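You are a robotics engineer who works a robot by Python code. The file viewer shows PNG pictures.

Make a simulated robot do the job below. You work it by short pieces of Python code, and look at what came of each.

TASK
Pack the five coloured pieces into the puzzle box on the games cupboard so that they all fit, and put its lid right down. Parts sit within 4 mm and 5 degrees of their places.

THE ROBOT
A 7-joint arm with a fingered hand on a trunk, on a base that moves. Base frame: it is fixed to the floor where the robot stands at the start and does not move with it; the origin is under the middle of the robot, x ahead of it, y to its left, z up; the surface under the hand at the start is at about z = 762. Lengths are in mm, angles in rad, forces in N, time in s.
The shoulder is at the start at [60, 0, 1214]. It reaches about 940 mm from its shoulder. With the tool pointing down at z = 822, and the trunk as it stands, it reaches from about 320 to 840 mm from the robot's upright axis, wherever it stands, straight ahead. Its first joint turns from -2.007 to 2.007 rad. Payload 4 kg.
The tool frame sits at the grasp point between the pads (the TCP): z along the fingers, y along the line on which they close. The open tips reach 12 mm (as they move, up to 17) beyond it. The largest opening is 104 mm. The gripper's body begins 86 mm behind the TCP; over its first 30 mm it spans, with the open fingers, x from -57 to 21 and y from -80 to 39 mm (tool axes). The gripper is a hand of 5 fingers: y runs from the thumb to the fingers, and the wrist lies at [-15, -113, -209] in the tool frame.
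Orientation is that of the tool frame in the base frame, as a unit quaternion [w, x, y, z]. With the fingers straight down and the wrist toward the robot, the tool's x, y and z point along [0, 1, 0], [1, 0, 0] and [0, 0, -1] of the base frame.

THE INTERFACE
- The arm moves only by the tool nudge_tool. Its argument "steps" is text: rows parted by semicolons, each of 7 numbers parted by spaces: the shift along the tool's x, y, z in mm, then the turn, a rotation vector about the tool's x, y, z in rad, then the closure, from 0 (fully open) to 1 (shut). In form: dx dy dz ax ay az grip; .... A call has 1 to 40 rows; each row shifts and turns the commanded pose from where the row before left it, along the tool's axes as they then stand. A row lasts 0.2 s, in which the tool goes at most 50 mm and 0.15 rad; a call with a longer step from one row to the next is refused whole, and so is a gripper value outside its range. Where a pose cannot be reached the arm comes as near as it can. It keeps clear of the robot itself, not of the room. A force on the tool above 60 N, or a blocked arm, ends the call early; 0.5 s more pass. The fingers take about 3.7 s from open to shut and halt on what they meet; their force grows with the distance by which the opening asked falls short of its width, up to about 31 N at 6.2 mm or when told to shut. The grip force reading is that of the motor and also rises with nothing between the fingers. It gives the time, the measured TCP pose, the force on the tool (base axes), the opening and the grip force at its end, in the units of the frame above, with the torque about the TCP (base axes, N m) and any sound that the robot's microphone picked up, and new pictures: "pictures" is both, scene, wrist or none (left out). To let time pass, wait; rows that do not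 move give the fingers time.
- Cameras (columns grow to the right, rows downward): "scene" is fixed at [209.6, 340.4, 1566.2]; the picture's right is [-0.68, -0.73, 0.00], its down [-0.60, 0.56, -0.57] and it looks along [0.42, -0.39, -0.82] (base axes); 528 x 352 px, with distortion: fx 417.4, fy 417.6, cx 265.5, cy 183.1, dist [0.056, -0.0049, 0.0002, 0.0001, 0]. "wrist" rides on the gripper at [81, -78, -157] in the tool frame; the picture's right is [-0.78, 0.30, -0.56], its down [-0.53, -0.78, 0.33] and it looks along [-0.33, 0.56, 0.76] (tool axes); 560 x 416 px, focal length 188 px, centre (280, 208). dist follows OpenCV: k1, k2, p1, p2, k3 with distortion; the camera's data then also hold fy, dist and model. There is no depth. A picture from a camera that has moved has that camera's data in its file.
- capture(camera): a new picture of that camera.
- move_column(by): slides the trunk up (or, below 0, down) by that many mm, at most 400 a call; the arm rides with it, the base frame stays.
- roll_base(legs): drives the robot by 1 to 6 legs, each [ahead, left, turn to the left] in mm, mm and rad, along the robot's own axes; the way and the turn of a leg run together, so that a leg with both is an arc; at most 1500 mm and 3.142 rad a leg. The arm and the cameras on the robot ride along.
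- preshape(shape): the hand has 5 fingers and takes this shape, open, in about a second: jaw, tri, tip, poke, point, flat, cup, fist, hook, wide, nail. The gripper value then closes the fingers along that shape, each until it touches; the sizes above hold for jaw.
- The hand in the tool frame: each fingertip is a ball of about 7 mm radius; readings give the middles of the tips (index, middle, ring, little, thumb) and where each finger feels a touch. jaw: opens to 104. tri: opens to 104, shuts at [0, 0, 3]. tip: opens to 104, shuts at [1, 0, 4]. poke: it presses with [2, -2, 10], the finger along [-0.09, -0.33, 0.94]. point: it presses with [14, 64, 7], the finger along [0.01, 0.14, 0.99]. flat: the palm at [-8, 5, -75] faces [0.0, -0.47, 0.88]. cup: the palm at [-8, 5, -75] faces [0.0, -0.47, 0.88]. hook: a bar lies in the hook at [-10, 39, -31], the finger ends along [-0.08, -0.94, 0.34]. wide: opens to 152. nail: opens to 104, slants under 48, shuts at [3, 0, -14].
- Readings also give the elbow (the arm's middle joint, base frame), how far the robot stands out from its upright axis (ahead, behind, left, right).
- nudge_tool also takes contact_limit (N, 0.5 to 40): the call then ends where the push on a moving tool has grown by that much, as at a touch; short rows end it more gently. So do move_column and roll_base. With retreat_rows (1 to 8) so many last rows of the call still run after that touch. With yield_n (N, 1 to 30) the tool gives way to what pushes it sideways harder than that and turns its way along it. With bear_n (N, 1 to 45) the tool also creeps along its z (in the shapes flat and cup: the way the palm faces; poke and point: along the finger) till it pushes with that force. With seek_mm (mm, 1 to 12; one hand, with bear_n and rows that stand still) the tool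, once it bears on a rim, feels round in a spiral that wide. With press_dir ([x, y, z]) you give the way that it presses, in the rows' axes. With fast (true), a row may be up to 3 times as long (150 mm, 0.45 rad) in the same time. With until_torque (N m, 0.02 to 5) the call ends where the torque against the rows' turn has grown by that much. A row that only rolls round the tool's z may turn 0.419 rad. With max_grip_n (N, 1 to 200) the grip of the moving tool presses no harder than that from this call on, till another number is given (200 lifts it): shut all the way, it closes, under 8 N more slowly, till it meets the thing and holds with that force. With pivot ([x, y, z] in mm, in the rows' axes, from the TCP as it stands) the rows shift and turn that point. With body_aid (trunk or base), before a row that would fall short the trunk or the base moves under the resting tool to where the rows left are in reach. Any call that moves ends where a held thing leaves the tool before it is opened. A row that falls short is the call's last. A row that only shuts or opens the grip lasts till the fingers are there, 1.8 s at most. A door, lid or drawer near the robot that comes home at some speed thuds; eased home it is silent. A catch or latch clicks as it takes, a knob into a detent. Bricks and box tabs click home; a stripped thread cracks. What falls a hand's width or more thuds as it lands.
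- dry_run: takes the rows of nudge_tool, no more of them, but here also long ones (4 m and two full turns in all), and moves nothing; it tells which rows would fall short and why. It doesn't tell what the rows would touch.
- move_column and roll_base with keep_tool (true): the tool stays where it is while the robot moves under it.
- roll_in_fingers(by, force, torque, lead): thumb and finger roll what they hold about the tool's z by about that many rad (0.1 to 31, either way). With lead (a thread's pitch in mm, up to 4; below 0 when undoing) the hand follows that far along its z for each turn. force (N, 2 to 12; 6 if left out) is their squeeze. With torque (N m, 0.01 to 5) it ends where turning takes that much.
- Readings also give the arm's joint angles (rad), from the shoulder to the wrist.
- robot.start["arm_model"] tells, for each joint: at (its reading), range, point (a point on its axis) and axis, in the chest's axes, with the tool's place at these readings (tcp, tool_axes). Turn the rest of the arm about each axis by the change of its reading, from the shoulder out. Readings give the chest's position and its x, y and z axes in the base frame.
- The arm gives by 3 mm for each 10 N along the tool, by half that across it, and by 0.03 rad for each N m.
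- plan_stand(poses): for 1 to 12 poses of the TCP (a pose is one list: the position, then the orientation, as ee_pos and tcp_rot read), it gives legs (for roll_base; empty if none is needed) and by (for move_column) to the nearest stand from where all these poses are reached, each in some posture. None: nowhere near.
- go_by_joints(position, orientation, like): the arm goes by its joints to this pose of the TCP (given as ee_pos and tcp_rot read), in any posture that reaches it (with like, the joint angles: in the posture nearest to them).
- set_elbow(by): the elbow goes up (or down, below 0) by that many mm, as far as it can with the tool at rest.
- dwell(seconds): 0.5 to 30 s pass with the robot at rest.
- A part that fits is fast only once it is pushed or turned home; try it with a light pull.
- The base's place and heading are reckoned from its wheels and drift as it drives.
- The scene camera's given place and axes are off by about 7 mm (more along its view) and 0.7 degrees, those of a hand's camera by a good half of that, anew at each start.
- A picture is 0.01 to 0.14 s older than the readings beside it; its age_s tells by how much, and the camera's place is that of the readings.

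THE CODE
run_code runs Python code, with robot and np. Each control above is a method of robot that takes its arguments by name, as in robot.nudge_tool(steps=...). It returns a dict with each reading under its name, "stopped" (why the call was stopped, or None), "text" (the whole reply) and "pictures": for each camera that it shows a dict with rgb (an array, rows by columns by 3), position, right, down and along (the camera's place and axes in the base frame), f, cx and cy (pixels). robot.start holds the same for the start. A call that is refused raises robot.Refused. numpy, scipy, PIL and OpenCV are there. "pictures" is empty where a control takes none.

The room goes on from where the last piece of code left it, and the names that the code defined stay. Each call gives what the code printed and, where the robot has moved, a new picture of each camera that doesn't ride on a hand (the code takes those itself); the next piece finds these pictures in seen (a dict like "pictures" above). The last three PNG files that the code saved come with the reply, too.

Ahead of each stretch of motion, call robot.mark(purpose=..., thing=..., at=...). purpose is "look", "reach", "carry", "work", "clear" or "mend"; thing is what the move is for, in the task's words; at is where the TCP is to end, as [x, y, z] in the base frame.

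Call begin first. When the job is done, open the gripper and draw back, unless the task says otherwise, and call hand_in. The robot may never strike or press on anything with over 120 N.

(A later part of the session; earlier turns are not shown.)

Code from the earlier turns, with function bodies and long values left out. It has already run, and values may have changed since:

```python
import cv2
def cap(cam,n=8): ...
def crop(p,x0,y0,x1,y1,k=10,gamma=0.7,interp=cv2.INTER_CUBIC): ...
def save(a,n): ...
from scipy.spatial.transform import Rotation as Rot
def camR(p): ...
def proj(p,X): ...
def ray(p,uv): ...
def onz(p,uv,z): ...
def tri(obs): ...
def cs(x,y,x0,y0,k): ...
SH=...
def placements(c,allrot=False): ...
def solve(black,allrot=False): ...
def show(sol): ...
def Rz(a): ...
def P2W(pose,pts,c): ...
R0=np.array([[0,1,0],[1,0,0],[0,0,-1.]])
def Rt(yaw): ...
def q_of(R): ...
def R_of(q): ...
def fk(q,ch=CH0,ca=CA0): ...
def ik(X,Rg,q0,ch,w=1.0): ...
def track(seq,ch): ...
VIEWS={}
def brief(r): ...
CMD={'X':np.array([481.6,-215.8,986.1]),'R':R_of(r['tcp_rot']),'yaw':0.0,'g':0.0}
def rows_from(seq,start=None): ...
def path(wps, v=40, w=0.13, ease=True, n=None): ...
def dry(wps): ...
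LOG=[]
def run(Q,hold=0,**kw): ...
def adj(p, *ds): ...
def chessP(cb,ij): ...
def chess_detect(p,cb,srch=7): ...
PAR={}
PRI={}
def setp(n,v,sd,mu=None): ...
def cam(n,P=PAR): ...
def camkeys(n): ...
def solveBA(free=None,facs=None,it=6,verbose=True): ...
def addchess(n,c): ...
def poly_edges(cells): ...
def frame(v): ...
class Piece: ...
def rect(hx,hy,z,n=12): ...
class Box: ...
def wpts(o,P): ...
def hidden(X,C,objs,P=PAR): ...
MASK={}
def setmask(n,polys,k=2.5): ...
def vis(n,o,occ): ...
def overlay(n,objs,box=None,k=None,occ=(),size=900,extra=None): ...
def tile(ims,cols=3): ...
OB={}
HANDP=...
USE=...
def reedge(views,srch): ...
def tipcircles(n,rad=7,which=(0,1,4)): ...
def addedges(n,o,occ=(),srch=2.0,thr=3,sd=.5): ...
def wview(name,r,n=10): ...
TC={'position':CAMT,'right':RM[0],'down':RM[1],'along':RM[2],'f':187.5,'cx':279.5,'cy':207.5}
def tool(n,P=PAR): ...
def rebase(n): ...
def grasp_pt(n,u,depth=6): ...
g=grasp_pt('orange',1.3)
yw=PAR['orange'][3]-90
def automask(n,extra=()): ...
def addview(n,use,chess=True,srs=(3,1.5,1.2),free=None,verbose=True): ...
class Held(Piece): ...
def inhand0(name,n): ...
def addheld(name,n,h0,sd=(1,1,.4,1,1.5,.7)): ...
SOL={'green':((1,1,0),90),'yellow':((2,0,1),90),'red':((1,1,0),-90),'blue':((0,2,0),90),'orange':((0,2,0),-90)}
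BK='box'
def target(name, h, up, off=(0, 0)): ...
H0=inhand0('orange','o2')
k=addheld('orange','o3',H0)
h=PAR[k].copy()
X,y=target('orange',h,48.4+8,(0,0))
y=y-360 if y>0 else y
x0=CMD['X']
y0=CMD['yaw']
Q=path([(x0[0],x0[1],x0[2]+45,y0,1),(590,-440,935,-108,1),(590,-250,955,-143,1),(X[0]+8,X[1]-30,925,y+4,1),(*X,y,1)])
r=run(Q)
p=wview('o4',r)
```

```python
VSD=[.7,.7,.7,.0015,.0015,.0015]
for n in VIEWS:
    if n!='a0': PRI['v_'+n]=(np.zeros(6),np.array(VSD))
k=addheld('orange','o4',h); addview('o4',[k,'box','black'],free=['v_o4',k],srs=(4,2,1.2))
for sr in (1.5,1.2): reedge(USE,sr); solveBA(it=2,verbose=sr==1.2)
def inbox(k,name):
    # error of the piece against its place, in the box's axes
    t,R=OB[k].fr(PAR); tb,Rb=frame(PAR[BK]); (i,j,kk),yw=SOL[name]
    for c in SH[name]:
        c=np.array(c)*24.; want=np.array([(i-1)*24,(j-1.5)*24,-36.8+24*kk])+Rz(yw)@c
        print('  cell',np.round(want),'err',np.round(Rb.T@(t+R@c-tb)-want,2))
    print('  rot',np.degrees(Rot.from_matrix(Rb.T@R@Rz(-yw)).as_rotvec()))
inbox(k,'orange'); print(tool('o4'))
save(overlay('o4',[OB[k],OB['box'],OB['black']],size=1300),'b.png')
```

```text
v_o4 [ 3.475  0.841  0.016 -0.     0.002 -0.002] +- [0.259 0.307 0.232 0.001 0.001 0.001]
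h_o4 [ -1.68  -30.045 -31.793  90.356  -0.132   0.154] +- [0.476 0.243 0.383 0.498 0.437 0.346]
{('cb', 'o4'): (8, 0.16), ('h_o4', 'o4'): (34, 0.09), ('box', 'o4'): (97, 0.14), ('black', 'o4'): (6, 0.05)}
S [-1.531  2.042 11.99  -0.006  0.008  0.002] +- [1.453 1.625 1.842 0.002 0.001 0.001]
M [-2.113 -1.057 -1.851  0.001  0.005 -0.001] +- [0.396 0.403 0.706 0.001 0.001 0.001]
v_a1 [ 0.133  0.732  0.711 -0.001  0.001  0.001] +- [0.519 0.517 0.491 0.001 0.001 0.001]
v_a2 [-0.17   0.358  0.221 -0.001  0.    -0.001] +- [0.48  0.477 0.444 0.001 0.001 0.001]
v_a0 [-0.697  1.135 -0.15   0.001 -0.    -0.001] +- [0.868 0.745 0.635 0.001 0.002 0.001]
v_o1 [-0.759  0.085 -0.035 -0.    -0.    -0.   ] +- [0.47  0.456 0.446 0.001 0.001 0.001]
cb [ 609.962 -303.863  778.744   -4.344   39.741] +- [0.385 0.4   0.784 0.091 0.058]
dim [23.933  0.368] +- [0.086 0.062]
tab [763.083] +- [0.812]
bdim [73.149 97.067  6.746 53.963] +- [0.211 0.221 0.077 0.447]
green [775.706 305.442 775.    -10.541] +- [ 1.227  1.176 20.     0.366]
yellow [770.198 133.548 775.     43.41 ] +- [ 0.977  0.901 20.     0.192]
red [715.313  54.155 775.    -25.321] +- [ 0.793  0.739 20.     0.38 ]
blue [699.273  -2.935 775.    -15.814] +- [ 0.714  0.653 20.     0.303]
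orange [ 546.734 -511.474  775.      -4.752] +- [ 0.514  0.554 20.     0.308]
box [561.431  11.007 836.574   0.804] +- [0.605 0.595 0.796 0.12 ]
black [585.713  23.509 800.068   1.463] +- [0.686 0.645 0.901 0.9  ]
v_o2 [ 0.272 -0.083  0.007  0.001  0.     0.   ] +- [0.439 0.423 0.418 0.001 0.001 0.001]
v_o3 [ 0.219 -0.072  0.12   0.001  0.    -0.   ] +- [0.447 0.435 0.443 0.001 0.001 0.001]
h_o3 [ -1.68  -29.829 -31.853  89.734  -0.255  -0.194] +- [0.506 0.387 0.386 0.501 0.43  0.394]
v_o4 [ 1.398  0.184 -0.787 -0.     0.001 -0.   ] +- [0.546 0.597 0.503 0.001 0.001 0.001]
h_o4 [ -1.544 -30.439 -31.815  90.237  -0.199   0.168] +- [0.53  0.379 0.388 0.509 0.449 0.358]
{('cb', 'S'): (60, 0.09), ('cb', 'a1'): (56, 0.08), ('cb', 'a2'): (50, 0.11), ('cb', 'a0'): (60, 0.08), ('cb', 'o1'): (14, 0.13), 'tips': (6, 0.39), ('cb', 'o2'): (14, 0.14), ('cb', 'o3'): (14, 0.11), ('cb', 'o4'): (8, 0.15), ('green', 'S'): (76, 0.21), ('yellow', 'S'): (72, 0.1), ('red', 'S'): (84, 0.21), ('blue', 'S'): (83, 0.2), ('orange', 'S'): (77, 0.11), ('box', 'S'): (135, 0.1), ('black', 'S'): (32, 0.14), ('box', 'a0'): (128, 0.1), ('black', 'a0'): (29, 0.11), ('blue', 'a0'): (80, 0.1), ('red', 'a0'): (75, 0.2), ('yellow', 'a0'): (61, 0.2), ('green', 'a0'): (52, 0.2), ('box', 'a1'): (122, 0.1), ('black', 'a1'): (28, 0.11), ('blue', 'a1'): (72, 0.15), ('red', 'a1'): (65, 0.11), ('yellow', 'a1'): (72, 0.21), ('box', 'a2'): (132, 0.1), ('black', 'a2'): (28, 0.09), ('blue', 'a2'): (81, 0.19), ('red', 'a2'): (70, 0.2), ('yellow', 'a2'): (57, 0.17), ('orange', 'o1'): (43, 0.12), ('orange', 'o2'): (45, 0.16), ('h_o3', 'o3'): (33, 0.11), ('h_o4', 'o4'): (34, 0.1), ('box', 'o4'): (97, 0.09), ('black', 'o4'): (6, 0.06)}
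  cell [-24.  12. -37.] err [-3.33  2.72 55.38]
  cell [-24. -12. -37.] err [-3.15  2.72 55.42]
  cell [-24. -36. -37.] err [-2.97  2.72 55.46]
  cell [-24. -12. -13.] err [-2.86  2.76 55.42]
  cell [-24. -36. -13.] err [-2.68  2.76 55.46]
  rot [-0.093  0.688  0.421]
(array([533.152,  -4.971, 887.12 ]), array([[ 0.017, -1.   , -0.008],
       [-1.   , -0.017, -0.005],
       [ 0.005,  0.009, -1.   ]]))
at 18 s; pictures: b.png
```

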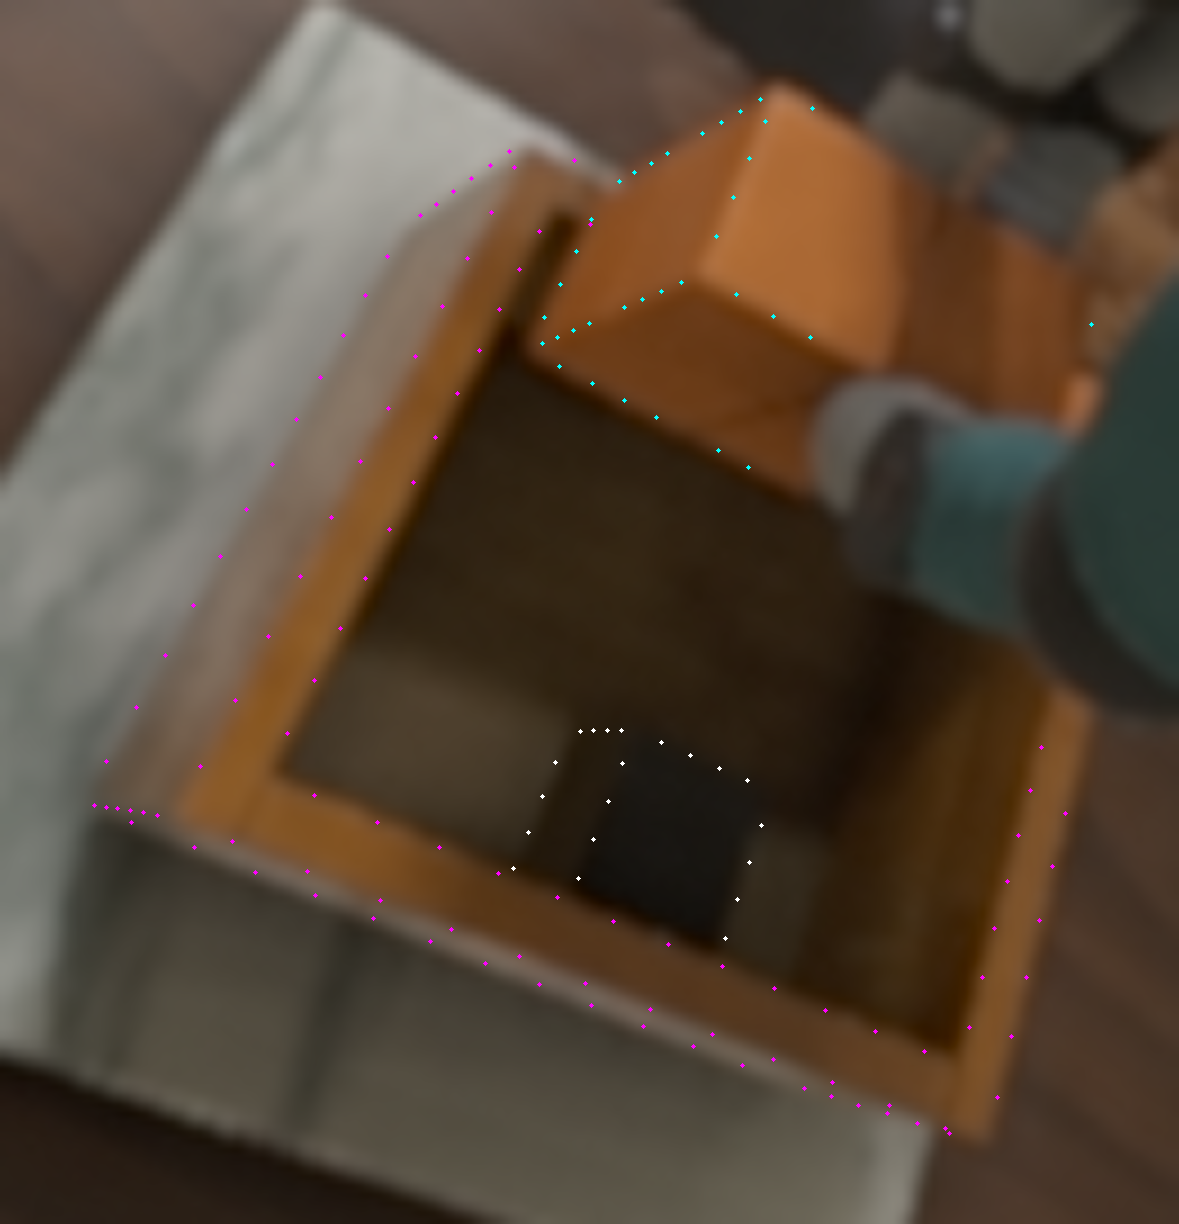

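```python
def want(name,h,up,off=(0,0),dyaw=0):
    (i,j,k),yw=SOL[name]; tb,Rb=frame(PAR[BK]); c=np.mean(SH[name],0)*24
    cw=tb+Rb@(np.array([(i-1)*24+off[0],(j-1.5)*24+off[1],-36.8+24*k+up])+Rz(yw)@c)
    t,Rp=frame(h); U=Rb@Rz(yw+dyaw)@Rp.T
    return cw-U@(t+Rp@c),U@R0
def runR(seq,hold=0,**kw):
    seq=list(seq)+[seq[-1]]*hold
    r=robot.nudge_tool(steps=rows_from(seq),**kw); X,R,g=seq[-1]
    CMD['yaw']+=np.degrees(Rot.from_matrix(R@Rt(CMD['yaw']).T).as_rotvec())[2]
    CMD.update(X=np.array(X,float),R=R,g=g); LOG.append((dict(CMD),{k:v for k,v in r.items() if k!='pictures'}))
    brief(r); e=Rot.from_matrix(R_of(r['tcp_rot'])@CMD['R'].T).as_rotvec()
    print('cmd',CMD['X'],'err',np.array(r['ee_pos'])-CMD['X'],'deg',np.degrees(e))
    for k_ in r:
        if k_ in('mean force','touch','fingertips') or 'sound' in k_ or 'hear' in k_: print(k_,r[k_])
    return r
def measure(n,name,r,h,others,size=1100):
    wview(n,r); k=addheld(name,n,h); addview(n,[k]+list(others),free=['v_'+n,k],srs=(4,2,1.2))
    inbox(k,name); print('tool',tool(n)[0],'minus cmd',tool(n)[0]-CMD['X'])
    save(overlay(n,[OB[a] for a in USE[n]],size=size),'b.png'); return PAR[k].copy()
h=PAR['h_o4'].copy(); rebase('o4')
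seq=[(*want('orange',h,u,o),1) for u,o in [(54,(0,2)),(51.5,(1.5,1.5)),(47,(1.5,1.5)),(42,(1.5,1.5)),(37,(1.3,1.3)),(32,(1,1)),(27,(.8,.8)),(24,(.6,.6))]]
r=runR(seq,contact_limit=3)
h=measure('o5','orange',r,h,['box','black'])
```

```text
rebase [533.152  -4.971 887.12 ] -179.01033490955365 [-0.269  0.484]
{'stopped': None, 'clock': 19.9, 'ee_pos': [539.0, -8.8, 855.6], 'tcp_rot': [-0.001, 0.711, -0.703, 0.004], 'force': [0.0, -0.3, -0.2], 'torque': [-0.02, -0.01, 0.0], 'grip_width': 18.7, 'gripper_force': 12.6, 'joint angles': [-0.634, 1.21, -1.141, 1.644, 0.749, 1.581, 2.382]}
cmd [536.501  -7.084 855.672] err [ 2.499 -1.716 -0.072] deg [-0.076 -0.205  0.081]
fingertips [[8.4, 15.5, 4.2], [-8.9, 15.8, 4.3], [-25.7, -3.8, -64.8], [-36.7, -5.3, -71.6], [0.0, -17.8, 3.2]]
touch [[7.8, 10.8, 4.0], [-8.9, 11.0, 4.2], None, None, [-0.3, -12.6, 3.6]]
v_o5 [ 0.501 -0.526 -0.427  0.    -0.001  0.001] +- [0.232 0.273 0.206 0.001 0.001 0.001]
h_o5 [ -1.091 -30.469 -31.834  90.455  -0.088   0.441] +- [0.501 0.498 0.387 0.603 0.483 0.536]
{('cb', 'o5'): (8, 0.17), ('h_o5', 'o5'): (21, 0.16), ('box', 'o5'): (90, 0.19), ('black', 'o5'): (4, 0.24)}
  cell [-24.  12. -37.] err [ 2.53 -0.23 24.02]
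  cell [-24. -12. -37.] err [ 2.57 -0.23 23.91]
  cell [-24. -36. -37.] err [ 2.6  -0.23 23.8 ]
  cell [-24. -12. -13.] err [ 2.44 -0.34 23.91]
  cell [-24. -36. -13.] err [ 2.48 -0.34 23.8 ]
  rot [ 0.264 -0.294  0.087]
tool [538.725  -7.906 855.709] minus cmd [ 2.224 -0.822  0.037]
at 20 s; pictures: scene, b.png
```

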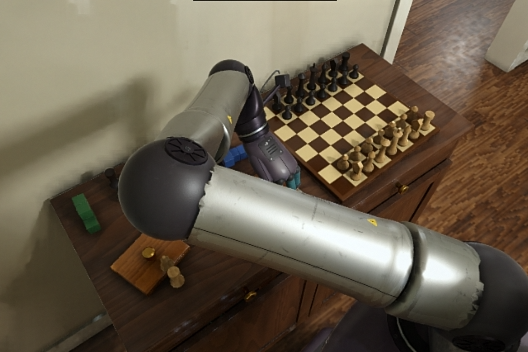

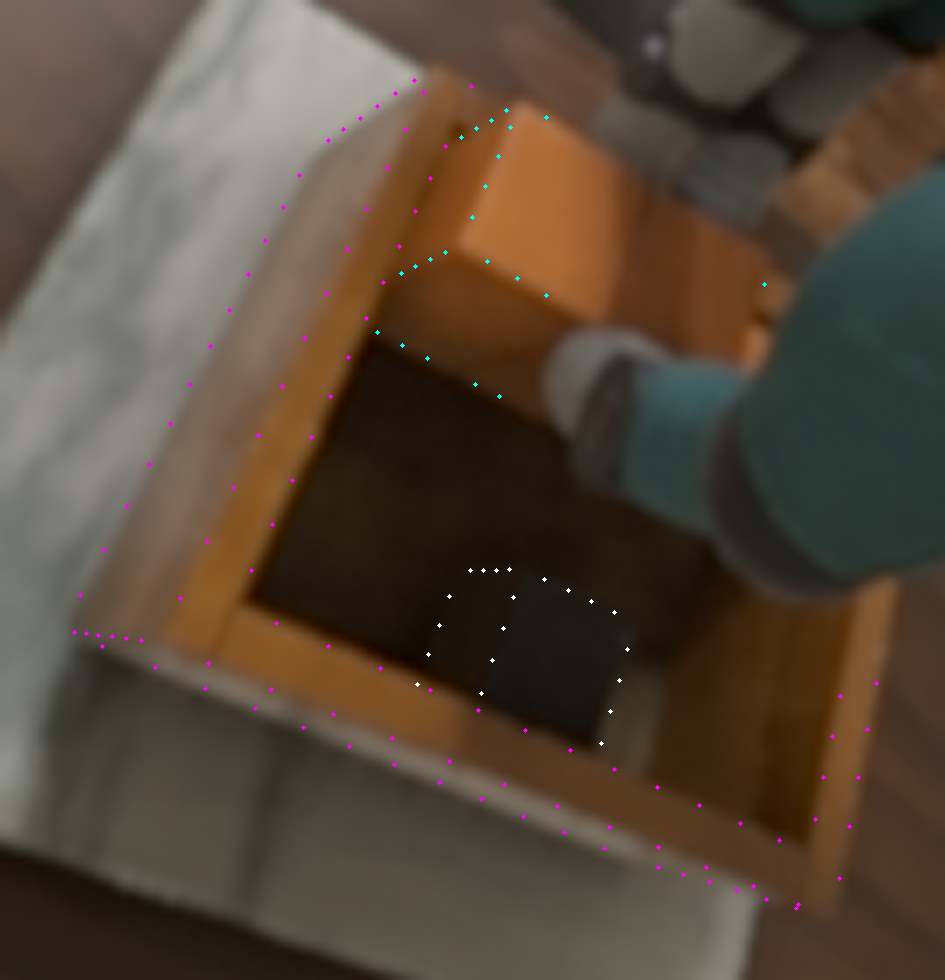

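```python
import re
def cmdpose(g=1):
    # where the controller's aim stands, read from dry runs (nothing moves)
    T=np.array(LOG[-1][1]['fingertips']); out=[]
    for u in np.linspace(-.45,.45,10):
        d=CMD['R'].T@np.array([u,u,u]); t=robot.dry_run(steps='%.3f %.3f %.3f 0 0 0 %g'%(*d,g))['text']
        F=np.array(eval(re.search(r'\[\[.*\]\]',t).group(0))); out.append((F-T@CMD['R'].T)[[0,1,4]].mean(0)-u)
    return np.mean(out,0)
print(cmdpose())
rebase('o5')
seq=[(*want('orange',h,u,o),1) for u,o in [(22.5,(1,-.4)),(21,(-.3,-.6)),(19,(-.9,-.7)),(17.5,(-.9,-.7))]]
r=runR(seq,hold=2,contact_limit=3)
h=measure('o6','orange',r,h,['box','black']); print(cmdpose())
```

```text
[538.221  -8.378 856.249]
rebase [538.725  -7.906 855.709] -179.5654511499168 [-0.171 -0.386]
{'stopped': None, 'clock': 21.2, 'ee_pos': [535.1, -9.6, 849.3], 'tcp_rot': [-0.003, 0.711, -0.703, 0.004], 'force': [-0.4, 0.7, 0.0], 'torque': [0.01, -0.04, 0.01], 'grip_width': 19.2, 'gripper_force': 11.5, 'joint angles': [-0.637, 1.23, -1.147, 1.653, 0.77, 1.574, 2.37]}
cmd [535.417  -8.273 849.34 ] err [-0.317 -1.327 -0.04 ] deg [ 0.36  -0.472  0.301]
mean force [0.1, 1.01, -0.57]
fingertips [[8.4, 15.5, 4.2], [-8.9, 15.8, 4.3], [-25.7, -3.8, -64.8], [-36.7, -5.3, -71.6], [0.0, -17.8, 3.2]]
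touch [[8.0, 10.9, 3.6], [-9.1, 11.2, 3.9], None, None, [-0.1, -13.2, 2.2]]
v_o6 [ 0.603  0.24  -1.016 -0.001  0.     0.   ] +- [0.214 0.26  0.191 0.001 0.001 0.001]
h_o6 [ -1.047 -30.186 -31.86   90.117   0.021   0.549] +- [0.486 0.528 0.382 0.608 0.515 0.55 ]
{('cb', 'o6'): (6, 0.07), ('h_o6', 'o6'): (18, 0.01), ('box', 'o6'): (96, 0.11), ('black', 'o6'): (4, 0.34)}
  cell [-24.  12. -37.] err [-0.39 -0.8  17.16]
  cell [-24. -12. -37.] err [-0.47 -0.8  17.02]
  cell [-24. -36. -37.] err [-0.56 -0.8  16.89]
  cell [-24. -12. -13.] err [-0.67 -0.93 17.02]
  cell [-24. -36. -13.] err [-0.76 -0.93 16.89]
  rot [ 0.318 -0.47  -0.213]
tool [535.841  -8.205 848.903] minus cmd [ 0.424  0.069 -0.437]
[534.861  -8.709 849.842]
at 21 s; pictures: scene, b.png
```

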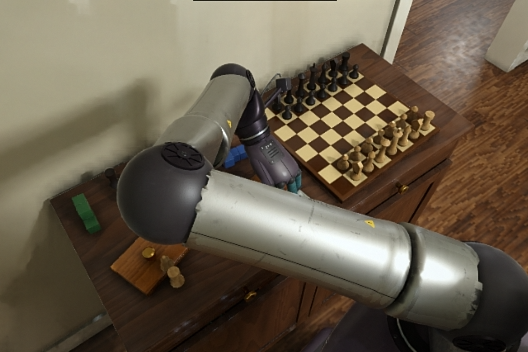

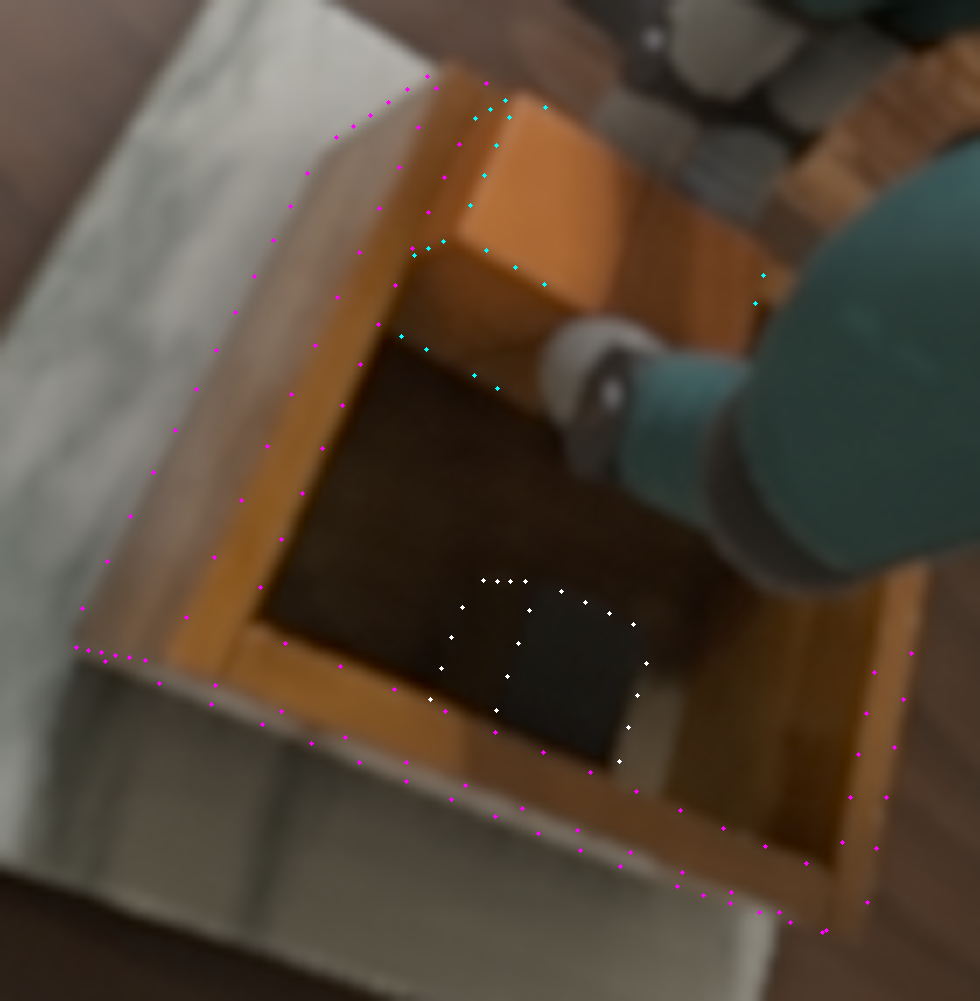

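```python
robot.mark(purpose='clear',thing='orange piece',at=(CMD['X']+[0,0,30]).tolist())
r=runR([(CMD['X'],CMD['R'],.70)],hold=0)
def placed(name,n,r,others,size=1100):
    if n not in VIEWS: wview(n,r)
    (i,j,k),yw=SOL[name]; tb,Rb=frame(PAR[BK]); key='p_'+name
    setp(key,[*(tb+Rb@np.array([(i-1)*24,(j-1.5)*24,-36.8+24*k])),PAR[BK][3]+yw,0,0],[2,2,.5,2,1,1]); OB[key]=Piece(key,SH[name])
    addview(n,[key]+list(others),free=['v_'+n,key],srs=(3,2,1.2)); inbox(key,name)
    save(overlay(n,[OB[a] for a in USE[n]],size=size),'b.png')
placed('orange','o7',r,['box','black'])
```

```text
{'stopped': None, 'clock': 22.6, 'ee_pos': [535.0, -9.9, 849.4], 'tcp_rot': [-0.001, 0.711, -0.703, 0.004], 'force': [0.7, 0.4, -0.3], 'torque': [0.01, -0.02, -0.02], 'grip_width': 31.3, 'gripper_force': 0.2, 'joint angles': [-0.637, 1.23, -1.147, 1.653, 0.77, 1.574, 2.37]}
cmd [535.417  -8.273 849.34 ] err [-0.417 -1.627  0.06 ] deg [ 0.198 -0.31   0.3  ]
mean force [0.03, 0.42, -0.07]
fingertips [[9.8, 22.5, 4.0], [-8.8, 22.8, 3.9], [-24.9, -7.0, -55.8], [-36.6, -8.2, -62.6], [-0.2, -23.6, 2.7]]
v_o7 [ 0.593  0.297 -1.087 -0.001  0.     0.   ] +- [0.212 0.259 0.19  0.001 0.001 0.001]
p_orange [536.69   22.453 799.741 -89.775   0.099   0.161] +- [0.444 0.802 0.472 0.668 0.491 0.838]
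{('cb', 'o7'): (6, 0.13), ('p_orange', 'o7'): (22, 0.11), ('box', 'o7'): (103, 0.19), ('black', 'o7'): (5, 0.29)}
  cell [-24.  12. -37.] err [-0.58 -0.21 -0.03]
  cell [-24. -12. -37.] err [-0.82 -0.21 -0.1 ]
  cell [-24. -36. -37.] err [-1.06 -0.21 -0.17]
  cell [-24. -12. -13.] err [-0.86 -0.27 -0.1 ]
  cell [-24. -36. -13.] err [-1.1  -0.27 -0.17]
  rot [ 0.161 -0.1   -0.579]
at 23 s; pictures: scene, b.png
```

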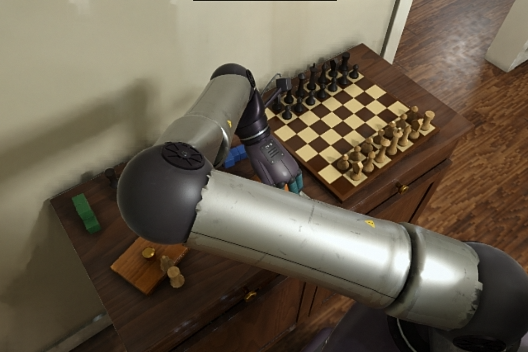

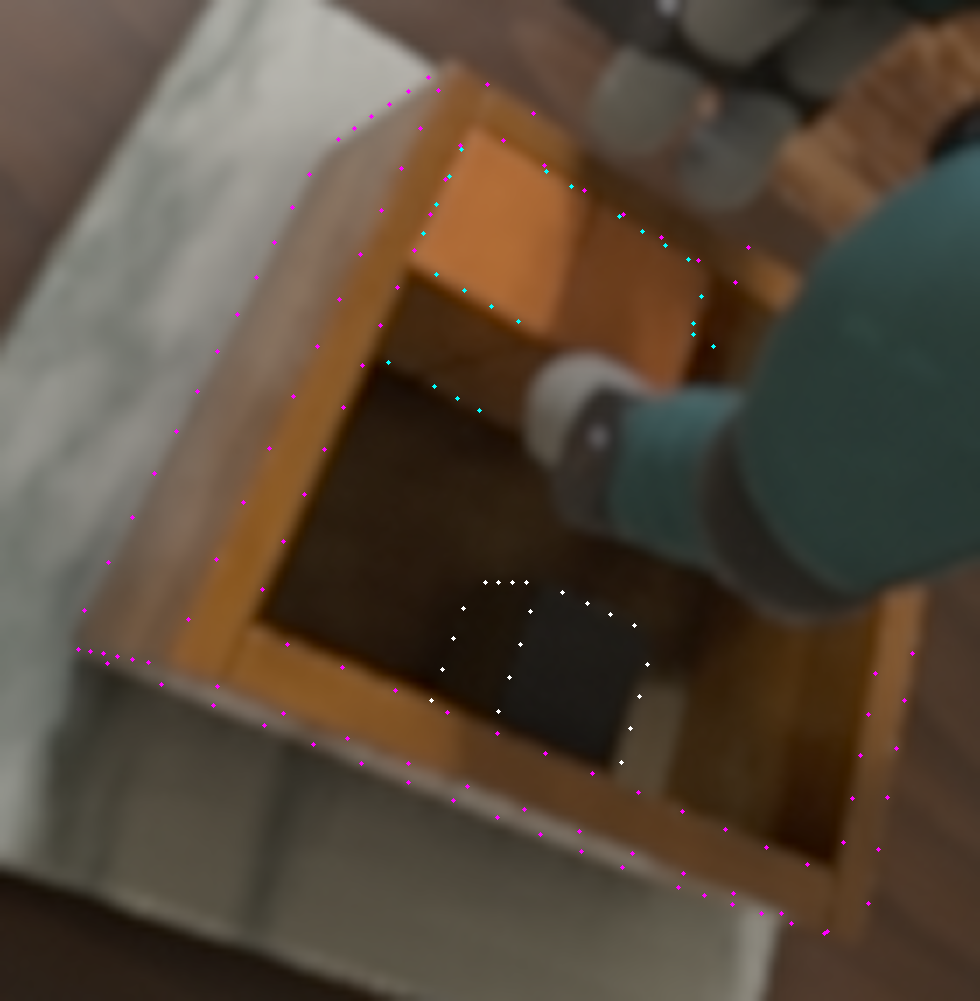

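```python
def aim(g):
    T=np.array(LOG[-1][1]['fingertips'])[[0,1,4]].mean(0); A=[];Y=[]; rng=np.random.default_rng(0)
    for i in range(24):
        d=np.r_[rng.uniform(-120,120,2),rng.uniform(-100,50)]; t=robot.dry_run(steps='%.3f %.3f %.3f 0 0 0 %g'%(*d,g))['text']
        if not t.startswith('every'): continue
        A.append(d+T); Y.append(np.array(eval(re.search(r'\[\[.*\]\]',t).group(0)))[[0,1,4]].mean(0))
    A=np.array(A);Y=np.array(Y); Rr,e=Rot.align_vectors(Y-Y.mean(0),A-A.mean(0)); R=Rr.as_matrix()
    return Y.mean(0)-R@A.mean(0),R,e/np.sqrt(len(A))
def reaim(bias=(0,0,0)):
    X,R,e=aim(CMD['g']); dy=np.degrees(Rot.from_matrix(R@Rt(CMD['yaw']).T).as_rotvec())
    print('aim',X,'tilt',dy,'fit',e,'was',CMD['X']); CMD.update(X=X+bias,R=R); CMD['yaw']+=dy[2]
    return X,R
solveBA(it=3,verbose=False); print(PAR['M'],PAR['box'],PAR['bdim'],PAR['dim'],PAR['tab'])
Xa,Ra=reaim((.8,.5,-.7)); Xv,Rv=tool('o7'); print(Xv-Xa,np.degrees(Rot.from_matrix(Rv@Ra.T).as_rotvec()))
g=grasp_pt('blue',.7,4.5); yw=PAR['blue'][3]-90; print(g,yw)
robot.mark(purpose='reach',thing='blue piece',at=g.tolist())
x0=CMD['X']; y0=CMD['yaw']
Q=path([(x0[0]+8,x0[1],x0[2]+22,y0+3,.68),(640,-8,880,-138,.64),(g[0]-4,g[1],g[2]+45,yw-2,.62),(g[0],g[1],g[2]+24,yw,.62)],v=30); print(Q)
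r=run(Q); wview('b1',r); addview('b1',['blue','red','yellow'])
print(tool('b1')[0]-CMD['X'])
save(overlay('b1',[OB[a] for a in USE['b1']],box=(0,0,560,416),k=3),'b.png')
```

```text
[-1.905 -1.088 -1.963  0.001  0.005 -0.001] [561.293  11.067 836.201   0.788] [73.045 97.133  6.781 53.733] [23.94   0.382] [762.865]
aim [534.686  -8.608 849.486] tilt [-0.283 -0.192  0.29 ] fit 0.2912380774451804 was [535.417  -8.273 849.34 ]
[ 0.905  0.027 -0.836] [ 0.045 -0.234 -0.191]
[715.232  -7.454 808.853] -105.80319662552228
[[ 537.982   -8.108  858.207 -178.435    0.692]
 [ 546.87    -8.107  871.86  -175.069    0.677]
 [ 565.576   -8.098  875.707 -167.809    0.664]
 [ 584.003   -8.082  877.821 -160.55     0.656]
 [ 602.238   -8.061  879.072 -153.291    0.651]
 [ 620.291   -8.035  879.755 -146.031    0.646]
 [ 638.121   -8.004  879.998 -138.772    0.641]
 [ 655.726   -7.925  878.908 -131.513    0.635]
 [ 673.181   -7.782  875.515 -124.253    0.629]
 [ 690.402   -7.616  869.623 -116.994    0.624]
 [ 707.081   -7.47   858.996 -109.735    0.62 ]
 [ 713.988   -7.454  842.52  -106.453    0.62 ]
 [ 715.232   -7.454  832.853 -105.803    0.62 ]]
{'stopped': None, 'clock': 25.8, 'ee_pos': [713.0, -8.5, 833.4], 'tcp_rot': [-0.002, 0.99, -0.14, 0.0], 'force': [0.2, -1.0, 0.2], 'torque': [-0.02, -0.03, -0.01], 'grip_width': 38.5, 'gripper_force': 0.0, 'joint angles': [-0.644, 1.304, -1.054, 1.293, 0.443, 1.122, 1.663]}
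cmd [715.232  -7.454 832.853] err [-2.232 -1.046  0.547] deg [ 0.227 -0.032 -0.295]
v_b1 [ 0.07  -0.239 -1.419 -0.002 -0.001 -0.001] +- [0.263 0.224 0.135 0.001 0.001 0.001]
{('cb', 'b1'): (46, 0.1), ('blue', 'b1'): (49, 0.23), ('red', 'b1'): (70, 0.19), ('yellow', 'b1'): (16, 0.33)}
[-1.682  0.144  0.55 ]
at 26 s; pictures: scene, b.png
```

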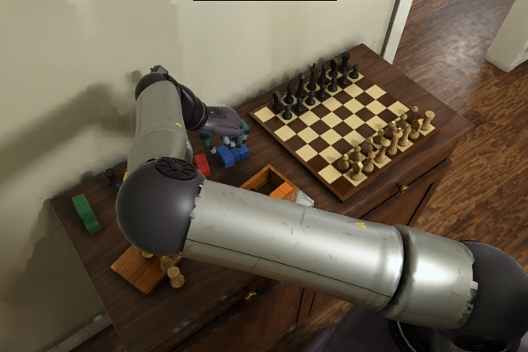

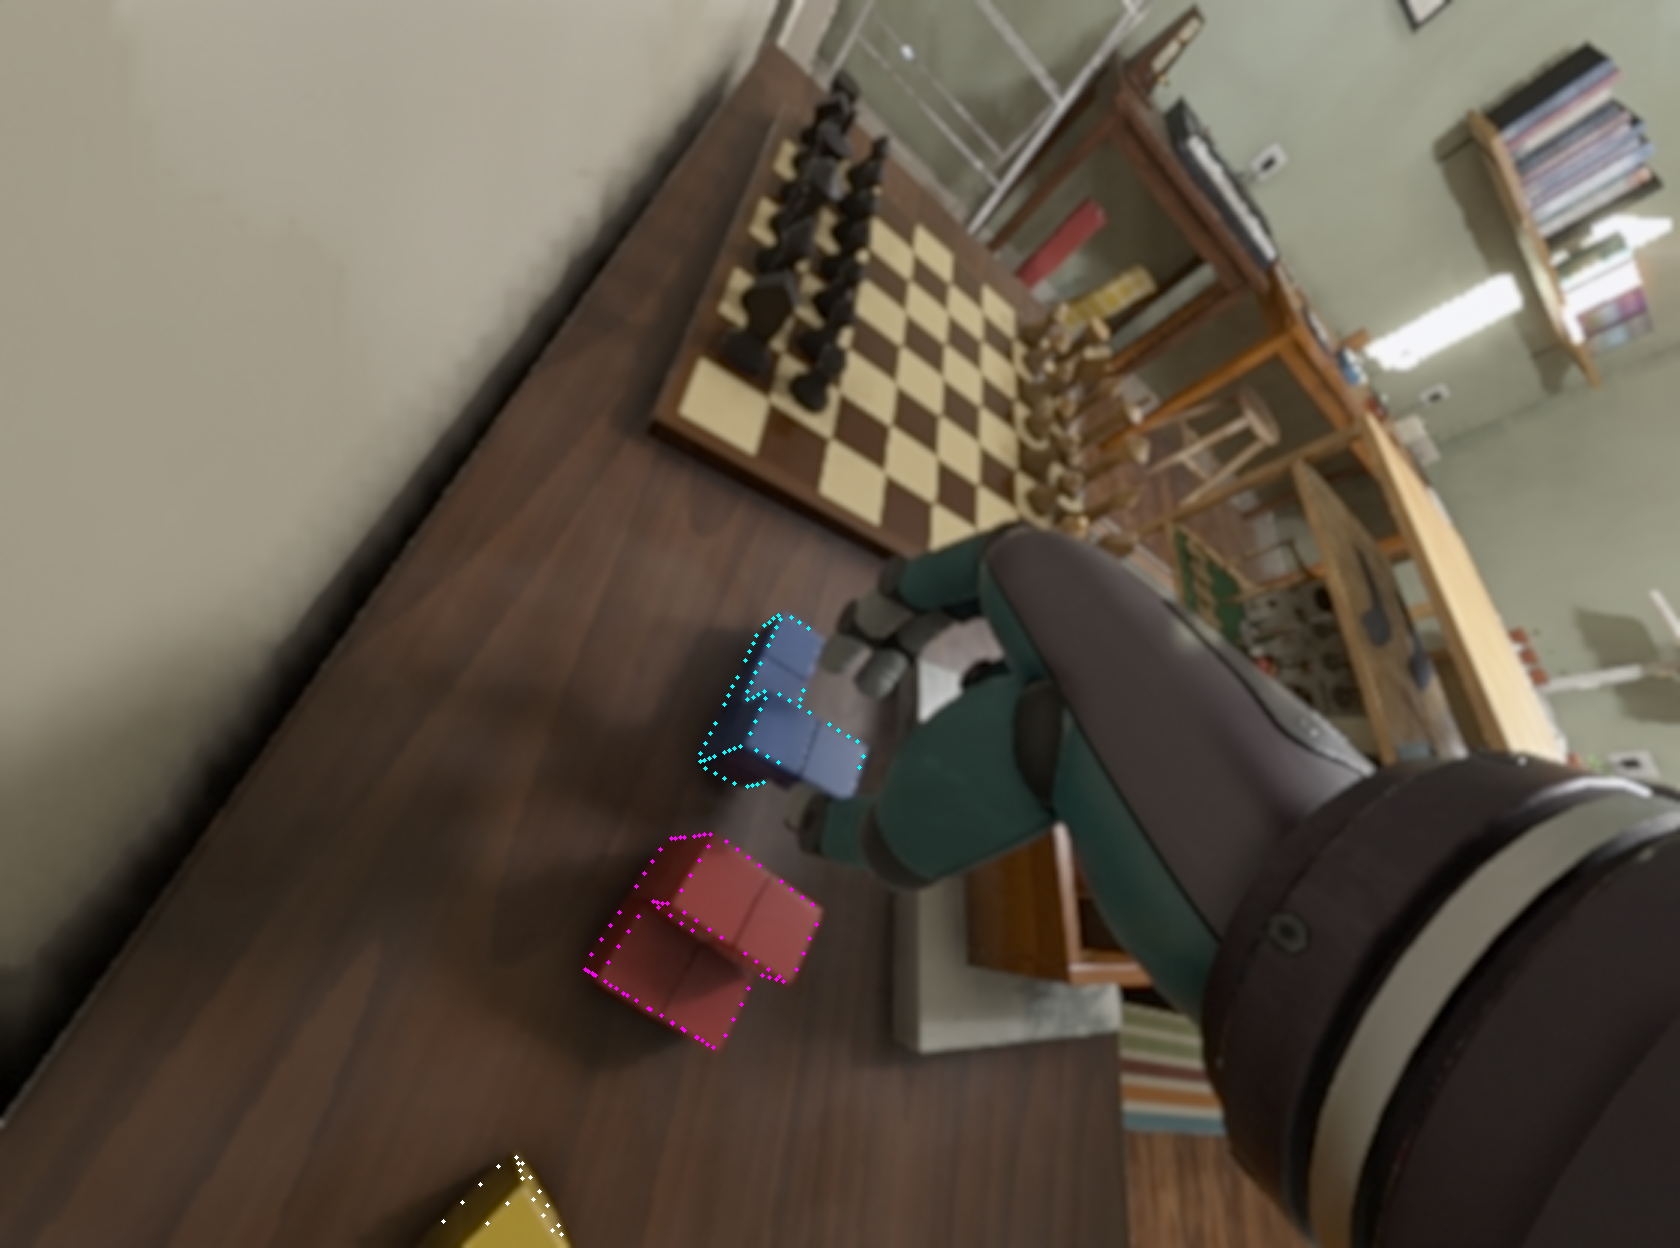

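```python
solveBA(it=2,verbose=False); reedge(['b1'],1.2); solveBA(it=2,verbose=False); print(PAR['M'],PAR['box'],PAR['bdim'],PAR['dim'],PAR['tab'],PAR['blue'],PAR['red'],PAR['v_b1'])
e=tool('b1')[0]-CMD['X']; print(e); CMD['X']=CMD['X']+e*.7
yw=PAR['blue'][3]-90; g=grasp_pt('blue',.7,4.5)+Rt(yw)@[0,1.1,0]; print(g,yw)
Q=path([(g[0],g[1],g[2]+10,yw,.64),(*g,yw,.66)],v=12); print(Q)
r=run(Q); wview('b2',r); addview('b2',['blue','red'])
H0=inhand0('blue','b2'); print(H0, tool('b2')[0]-g)
save(overlay('b2',[OB[a] for a in USE['b2']],size=1000),'b.png')
```

```text
[-1.945 -1.287 -1.915  0.     0.005 -0.002] [561.201  10.864 836.225   0.794] [72.952 97.069  6.787 53.718] [23.99   0.434] [762.79] [698.669  -2.993 775.    -15.63 ] [714.894  53.849 775.    -24.891] [ 0.097 -0.015 -0.966 -0.001 -0.    -0.001]
[-2.033 -0.05   0.24 ]
[714.552  -8.578 808.751] -105.6295160119725
[[ 714.024   -7.805  830.344 -105.753    0.623]
 [ 714.378   -8.324  824.971 -105.67     0.63 ]
 [ 714.552   -8.578  816.866 -105.63     0.643]
 [ 714.552   -8.578  811.456 -105.63     0.654]
 [ 714.552   -8.578  808.751 -105.63     0.66 ]]
{'stopped': None, 'clock': 27.3, 'ee_pos': [716.0, -9.2, 809.6], 'tcp_rot': [-0.002, 0.991, -0.136, -0.001], 'force': [-0.7, -1.2, 0.9], 'torque': [0.02, -0.02, 0.0], 'grip_width': 36.2, 'gripper_force': 0.0, 'joint angles': [-0.627, 1.347, -1.03, 1.271, 0.454, 1.094, 1.677]}
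cmd [714.552  -8.578 808.751] err [ 1.448 -0.622  0.849] deg [0.243 0.082 0.001]
v_b2 [-0.396 -0.589  0.493 -0.    -0.001 -0.001] +- [0.24  0.219 0.17  0.001 0.001 0.001]
{('cb', 'b2'): (46, 0.1), ('blue', 'b2'): (41, 0.2), ('red', 'b2'): (75, 0.2)}
[ -1.085 -17.892 -34.709  89.988  -0.047  -0.248] [ 1.194 -0.344  0.23 ]
at 27 s; pictures: scene, b.png
```

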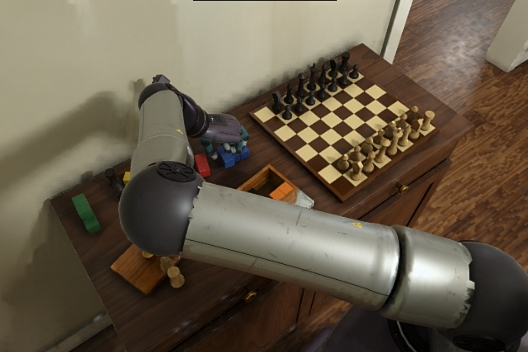

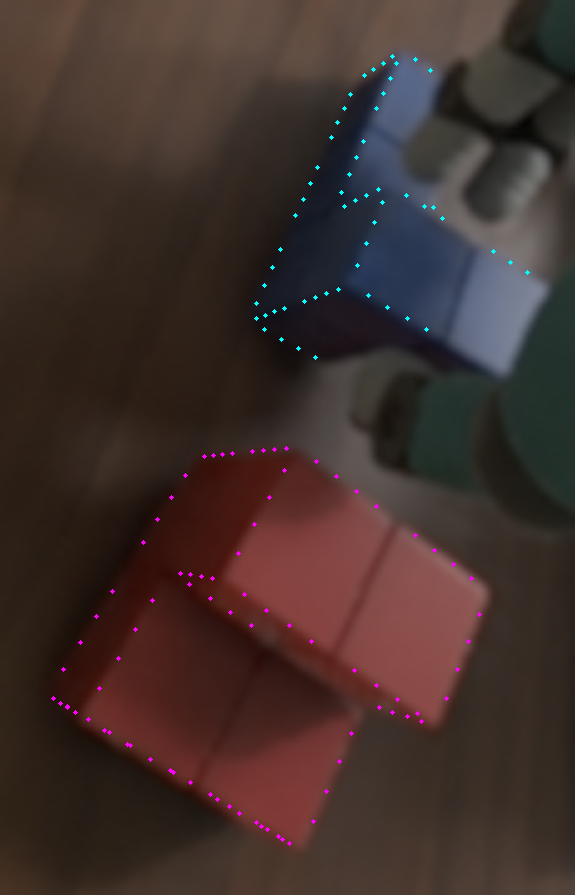

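```python
GC=.88
r=runR([(CMD['X'],CMD['R'],GC)],max_grip_n=12)
wview('b3',r); k=addheld('blue','b3',H0); addview('b3',[k,'red'],free=['v_b3',k]); h=PAR[k].copy()
save(overlay('b3',[OB[a] for a in USE['b3']],size=1000),'b.png')
```

```text
{'stopped': None, 'clock': 28.5, 'ee_pos': [715.9, -9.1, 809.6], 'tcp_rot': [-0.002, 0.991, -0.136, -0.001], 'force': [0.5, 0.4, 0.3], 'torque': [-0.03, -0.02, -0.02], 'grip_width': 19.5, 'gripper_force': 12.1, 'joint angles': [-0.627, 1.347, -1.03, 1.271, 0.454, 1.094, 1.677]}
cmd [714.552  -8.578 808.751] err [ 1.348 -0.522  0.849] deg [0.243 0.082 0.001]
mean force [-0.12, 0.01, -0.13]
fingertips [[9.7, 16.0, 4.5], [-8.6, 17.2, 3.8], [-24.7, -6.6, -61.3], [-36.2, -7.2, -67.1], [0.4, -16.9, 3.1]]
touch [[9.0, 11.3, 3.2], [-8.0, 12.8, 3.3], None, None, [0.3, -12.1, 3.0]]
v_b3 [-0.398 -0.646  0.502 -0.    -0.001 -0.001] +- [0.251 0.249 0.178 0.001 0.001 0.001]
h_b3 [ -0.474 -17.534 -34.613  90.638   0.114  -0.394] +- [0.385 0.368 0.379 0.421 0.603 0.464]
{('cb', 'b3'): (46, 0.1), ('h_b3', 'b3'): (26, 0.11), ('red', 'b3'): (77, 0.2)}
at 28 s; pictures: scene, b.png
```

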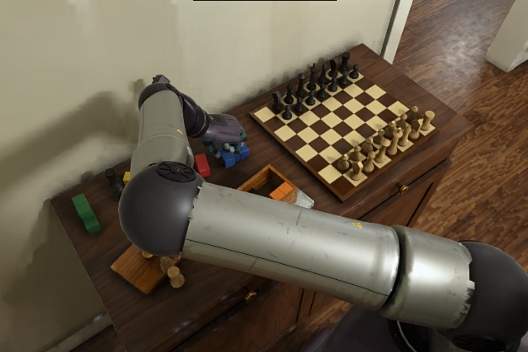

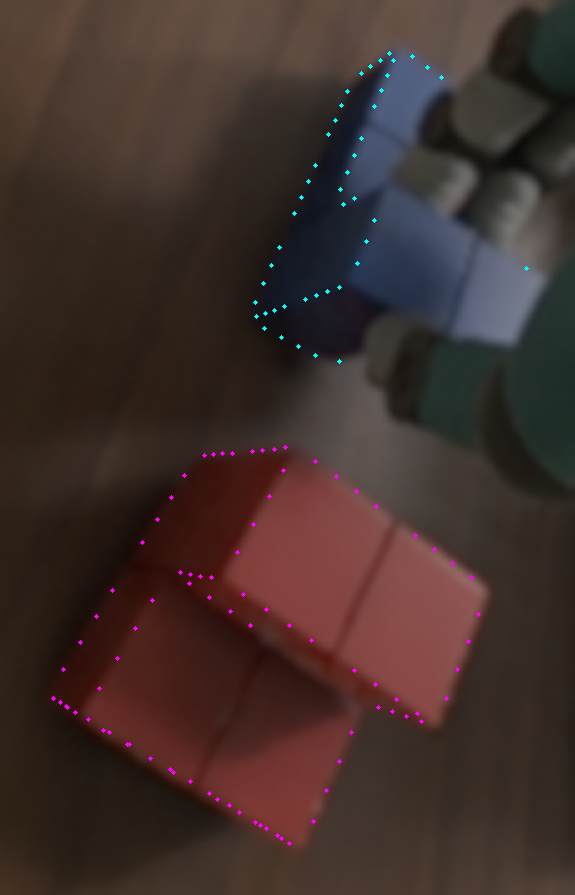

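```python
CMD['X']=CMD['X']+[1.2,-.3,.2]
X,y=target('blue',h,48.4+5,(0,-.8)); print(X,y)
robot.mark(purpose='carry',thing='blue piece',at=target('blue',h,14)[0].tolist())
x0=CMD['X']; y0=CMD['yaw']
Q=path([(x0[0],x0[1],x0[2]+40,y0,GC),(690,0,895,-88,GC),(600,20,915,-38,GC),(X[0]+3,X[1],X[2]+16,y-1,GC),(X[0],X[1],X[2]+6,y,GC)],v=32)
Q=np.vstack([Q,[X[0],X[1],X[2]+2,y,GC],[*X,y,GC]]); print(Q); print(dry(Q))
r=run(Q,hold=1); print(r['fingertips'],r['touch'])
h=measure('b4','blue',r,h,['box','black','p_orange'],1300)
```

```text
[537.455  39.332 887.335] 0.15591958924453309
[[ 715.752   -8.878  819.527 -105.63     0.88 ]
 [ 715.752   -8.878  840.679 -105.63     0.88 ]
 [ 710.306   -6.862  870.402 -101.773    0.88 ]
 [ 699.656   -3.089  886.738  -94.388    0.88 ]
 [ 688.407    0.45   895.776  -87.003    0.88 ]
 [ 676.025    3.603  901.061  -79.618    0.88 ]
 [ 662.826    6.519  905.52   -72.233    0.88 ]
 [ 649.124    9.305  909.139  -64.848    0.88 ]
 [ 635.229   12.065  911.904  -57.463    0.88 ]
 [ 621.455   14.905  913.802  -50.078    0.88 ]
 [ 608.113   17.931  914.818  -42.694    0.88 ]
 [ 595.575   21.3    914.968  -35.309    0.88 ]
 [ 584.275   25.37   914.539  -27.924    0.88 ]
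 [ 573.501   29.774  913.51   -20.539    0.88 ]
 [ 562.599   34.141  911.614  -13.154    0.88 ]
 [ 550.634   37.959  908.106   -5.769    0.88 ]
 [ 540.458   39.332  903.337   -0.845    0.88 ]
 [ 537.455   39.332  893.335    0.156    0.88 ]
 [ 537.455   39.332  889.335    0.156    0.88 ]
 [ 537.455   39.332  887.335    0.156    0.88 ]]
every row is in reach
fingertips at the last pose, as now bent (base frame): [[553.0, 48.0, 884.0], [554.0, 31.0, 884.0], [530.0, 14.0, 949.0], [530.0, 3.0, 955.0], [520.0, 39.0, 885.0]]
{'stopped': None, 'clock': 32.9, 'ee_pos': [536.8, 37.9, 888.7], 'tcp_rot': [0.0, 0.706, 0.709, 0.0], 'force': [0.1, -0.3, -0.7], 'torque': [0.02, 0.01, -0.04], 'grip_width': 19.5, 'gripper_force': 12.0, 'joint angles': [-0.058, 0.346, -0.192, 2.412, -0.445, -0.298, 0.37]}
cmd [537.455  39.332 887.335] err [-0.655 -1.432  1.365] deg [0.    0.    0.087]
[[9.7, 16.0, 4.5], [-8.6, 17.2, 3.8], [-25.5, -3.6, -64.6], [-36.1, -6.3, -70.5], [0.4, -16.9, 3.1]] [[8.8, 10.9, 4.0], [-7.6, 12.4, 3.8], None, None, [-0.2, -11.8, 3.9]]
v_b4 [ 2.165 -0.35   0.352 -0.     0.003 -0.   ] +- [0.359 0.313 0.399 0.001 0.001 0.001]
h_b4 [ -0.482 -18.102 -34.485  90.961   0.725  -0.263] +- [0.319 0.249 0.382 0.282 0.681 0.529]
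{('cb', 'b4'): (10, 0.12), ('h_b4', 'b4'): (38, 0.11), ('box', 'b4'): (72, 0.2)}
  cell [-24.  36. -37.] err [-0.71 -2.57 53.95]
  cell [  0.  36. -37.] err [-0.71 -2.45 53.69]
  cell [ 24.  36. -37.] err [-0.71 -2.33 53.43]
  cell [-24.  36. -13.] err [-0.45 -2.67 53.95]
  cell [-24.  12. -13.] err [-0.33 -2.67 53.85]
  rot [0.227 0.623 0.289]
tool [536.864  38.073 887.753] minus cmd [-0.591 -1.259  0.418]
at 33 s; pictures: scene, b.png
```

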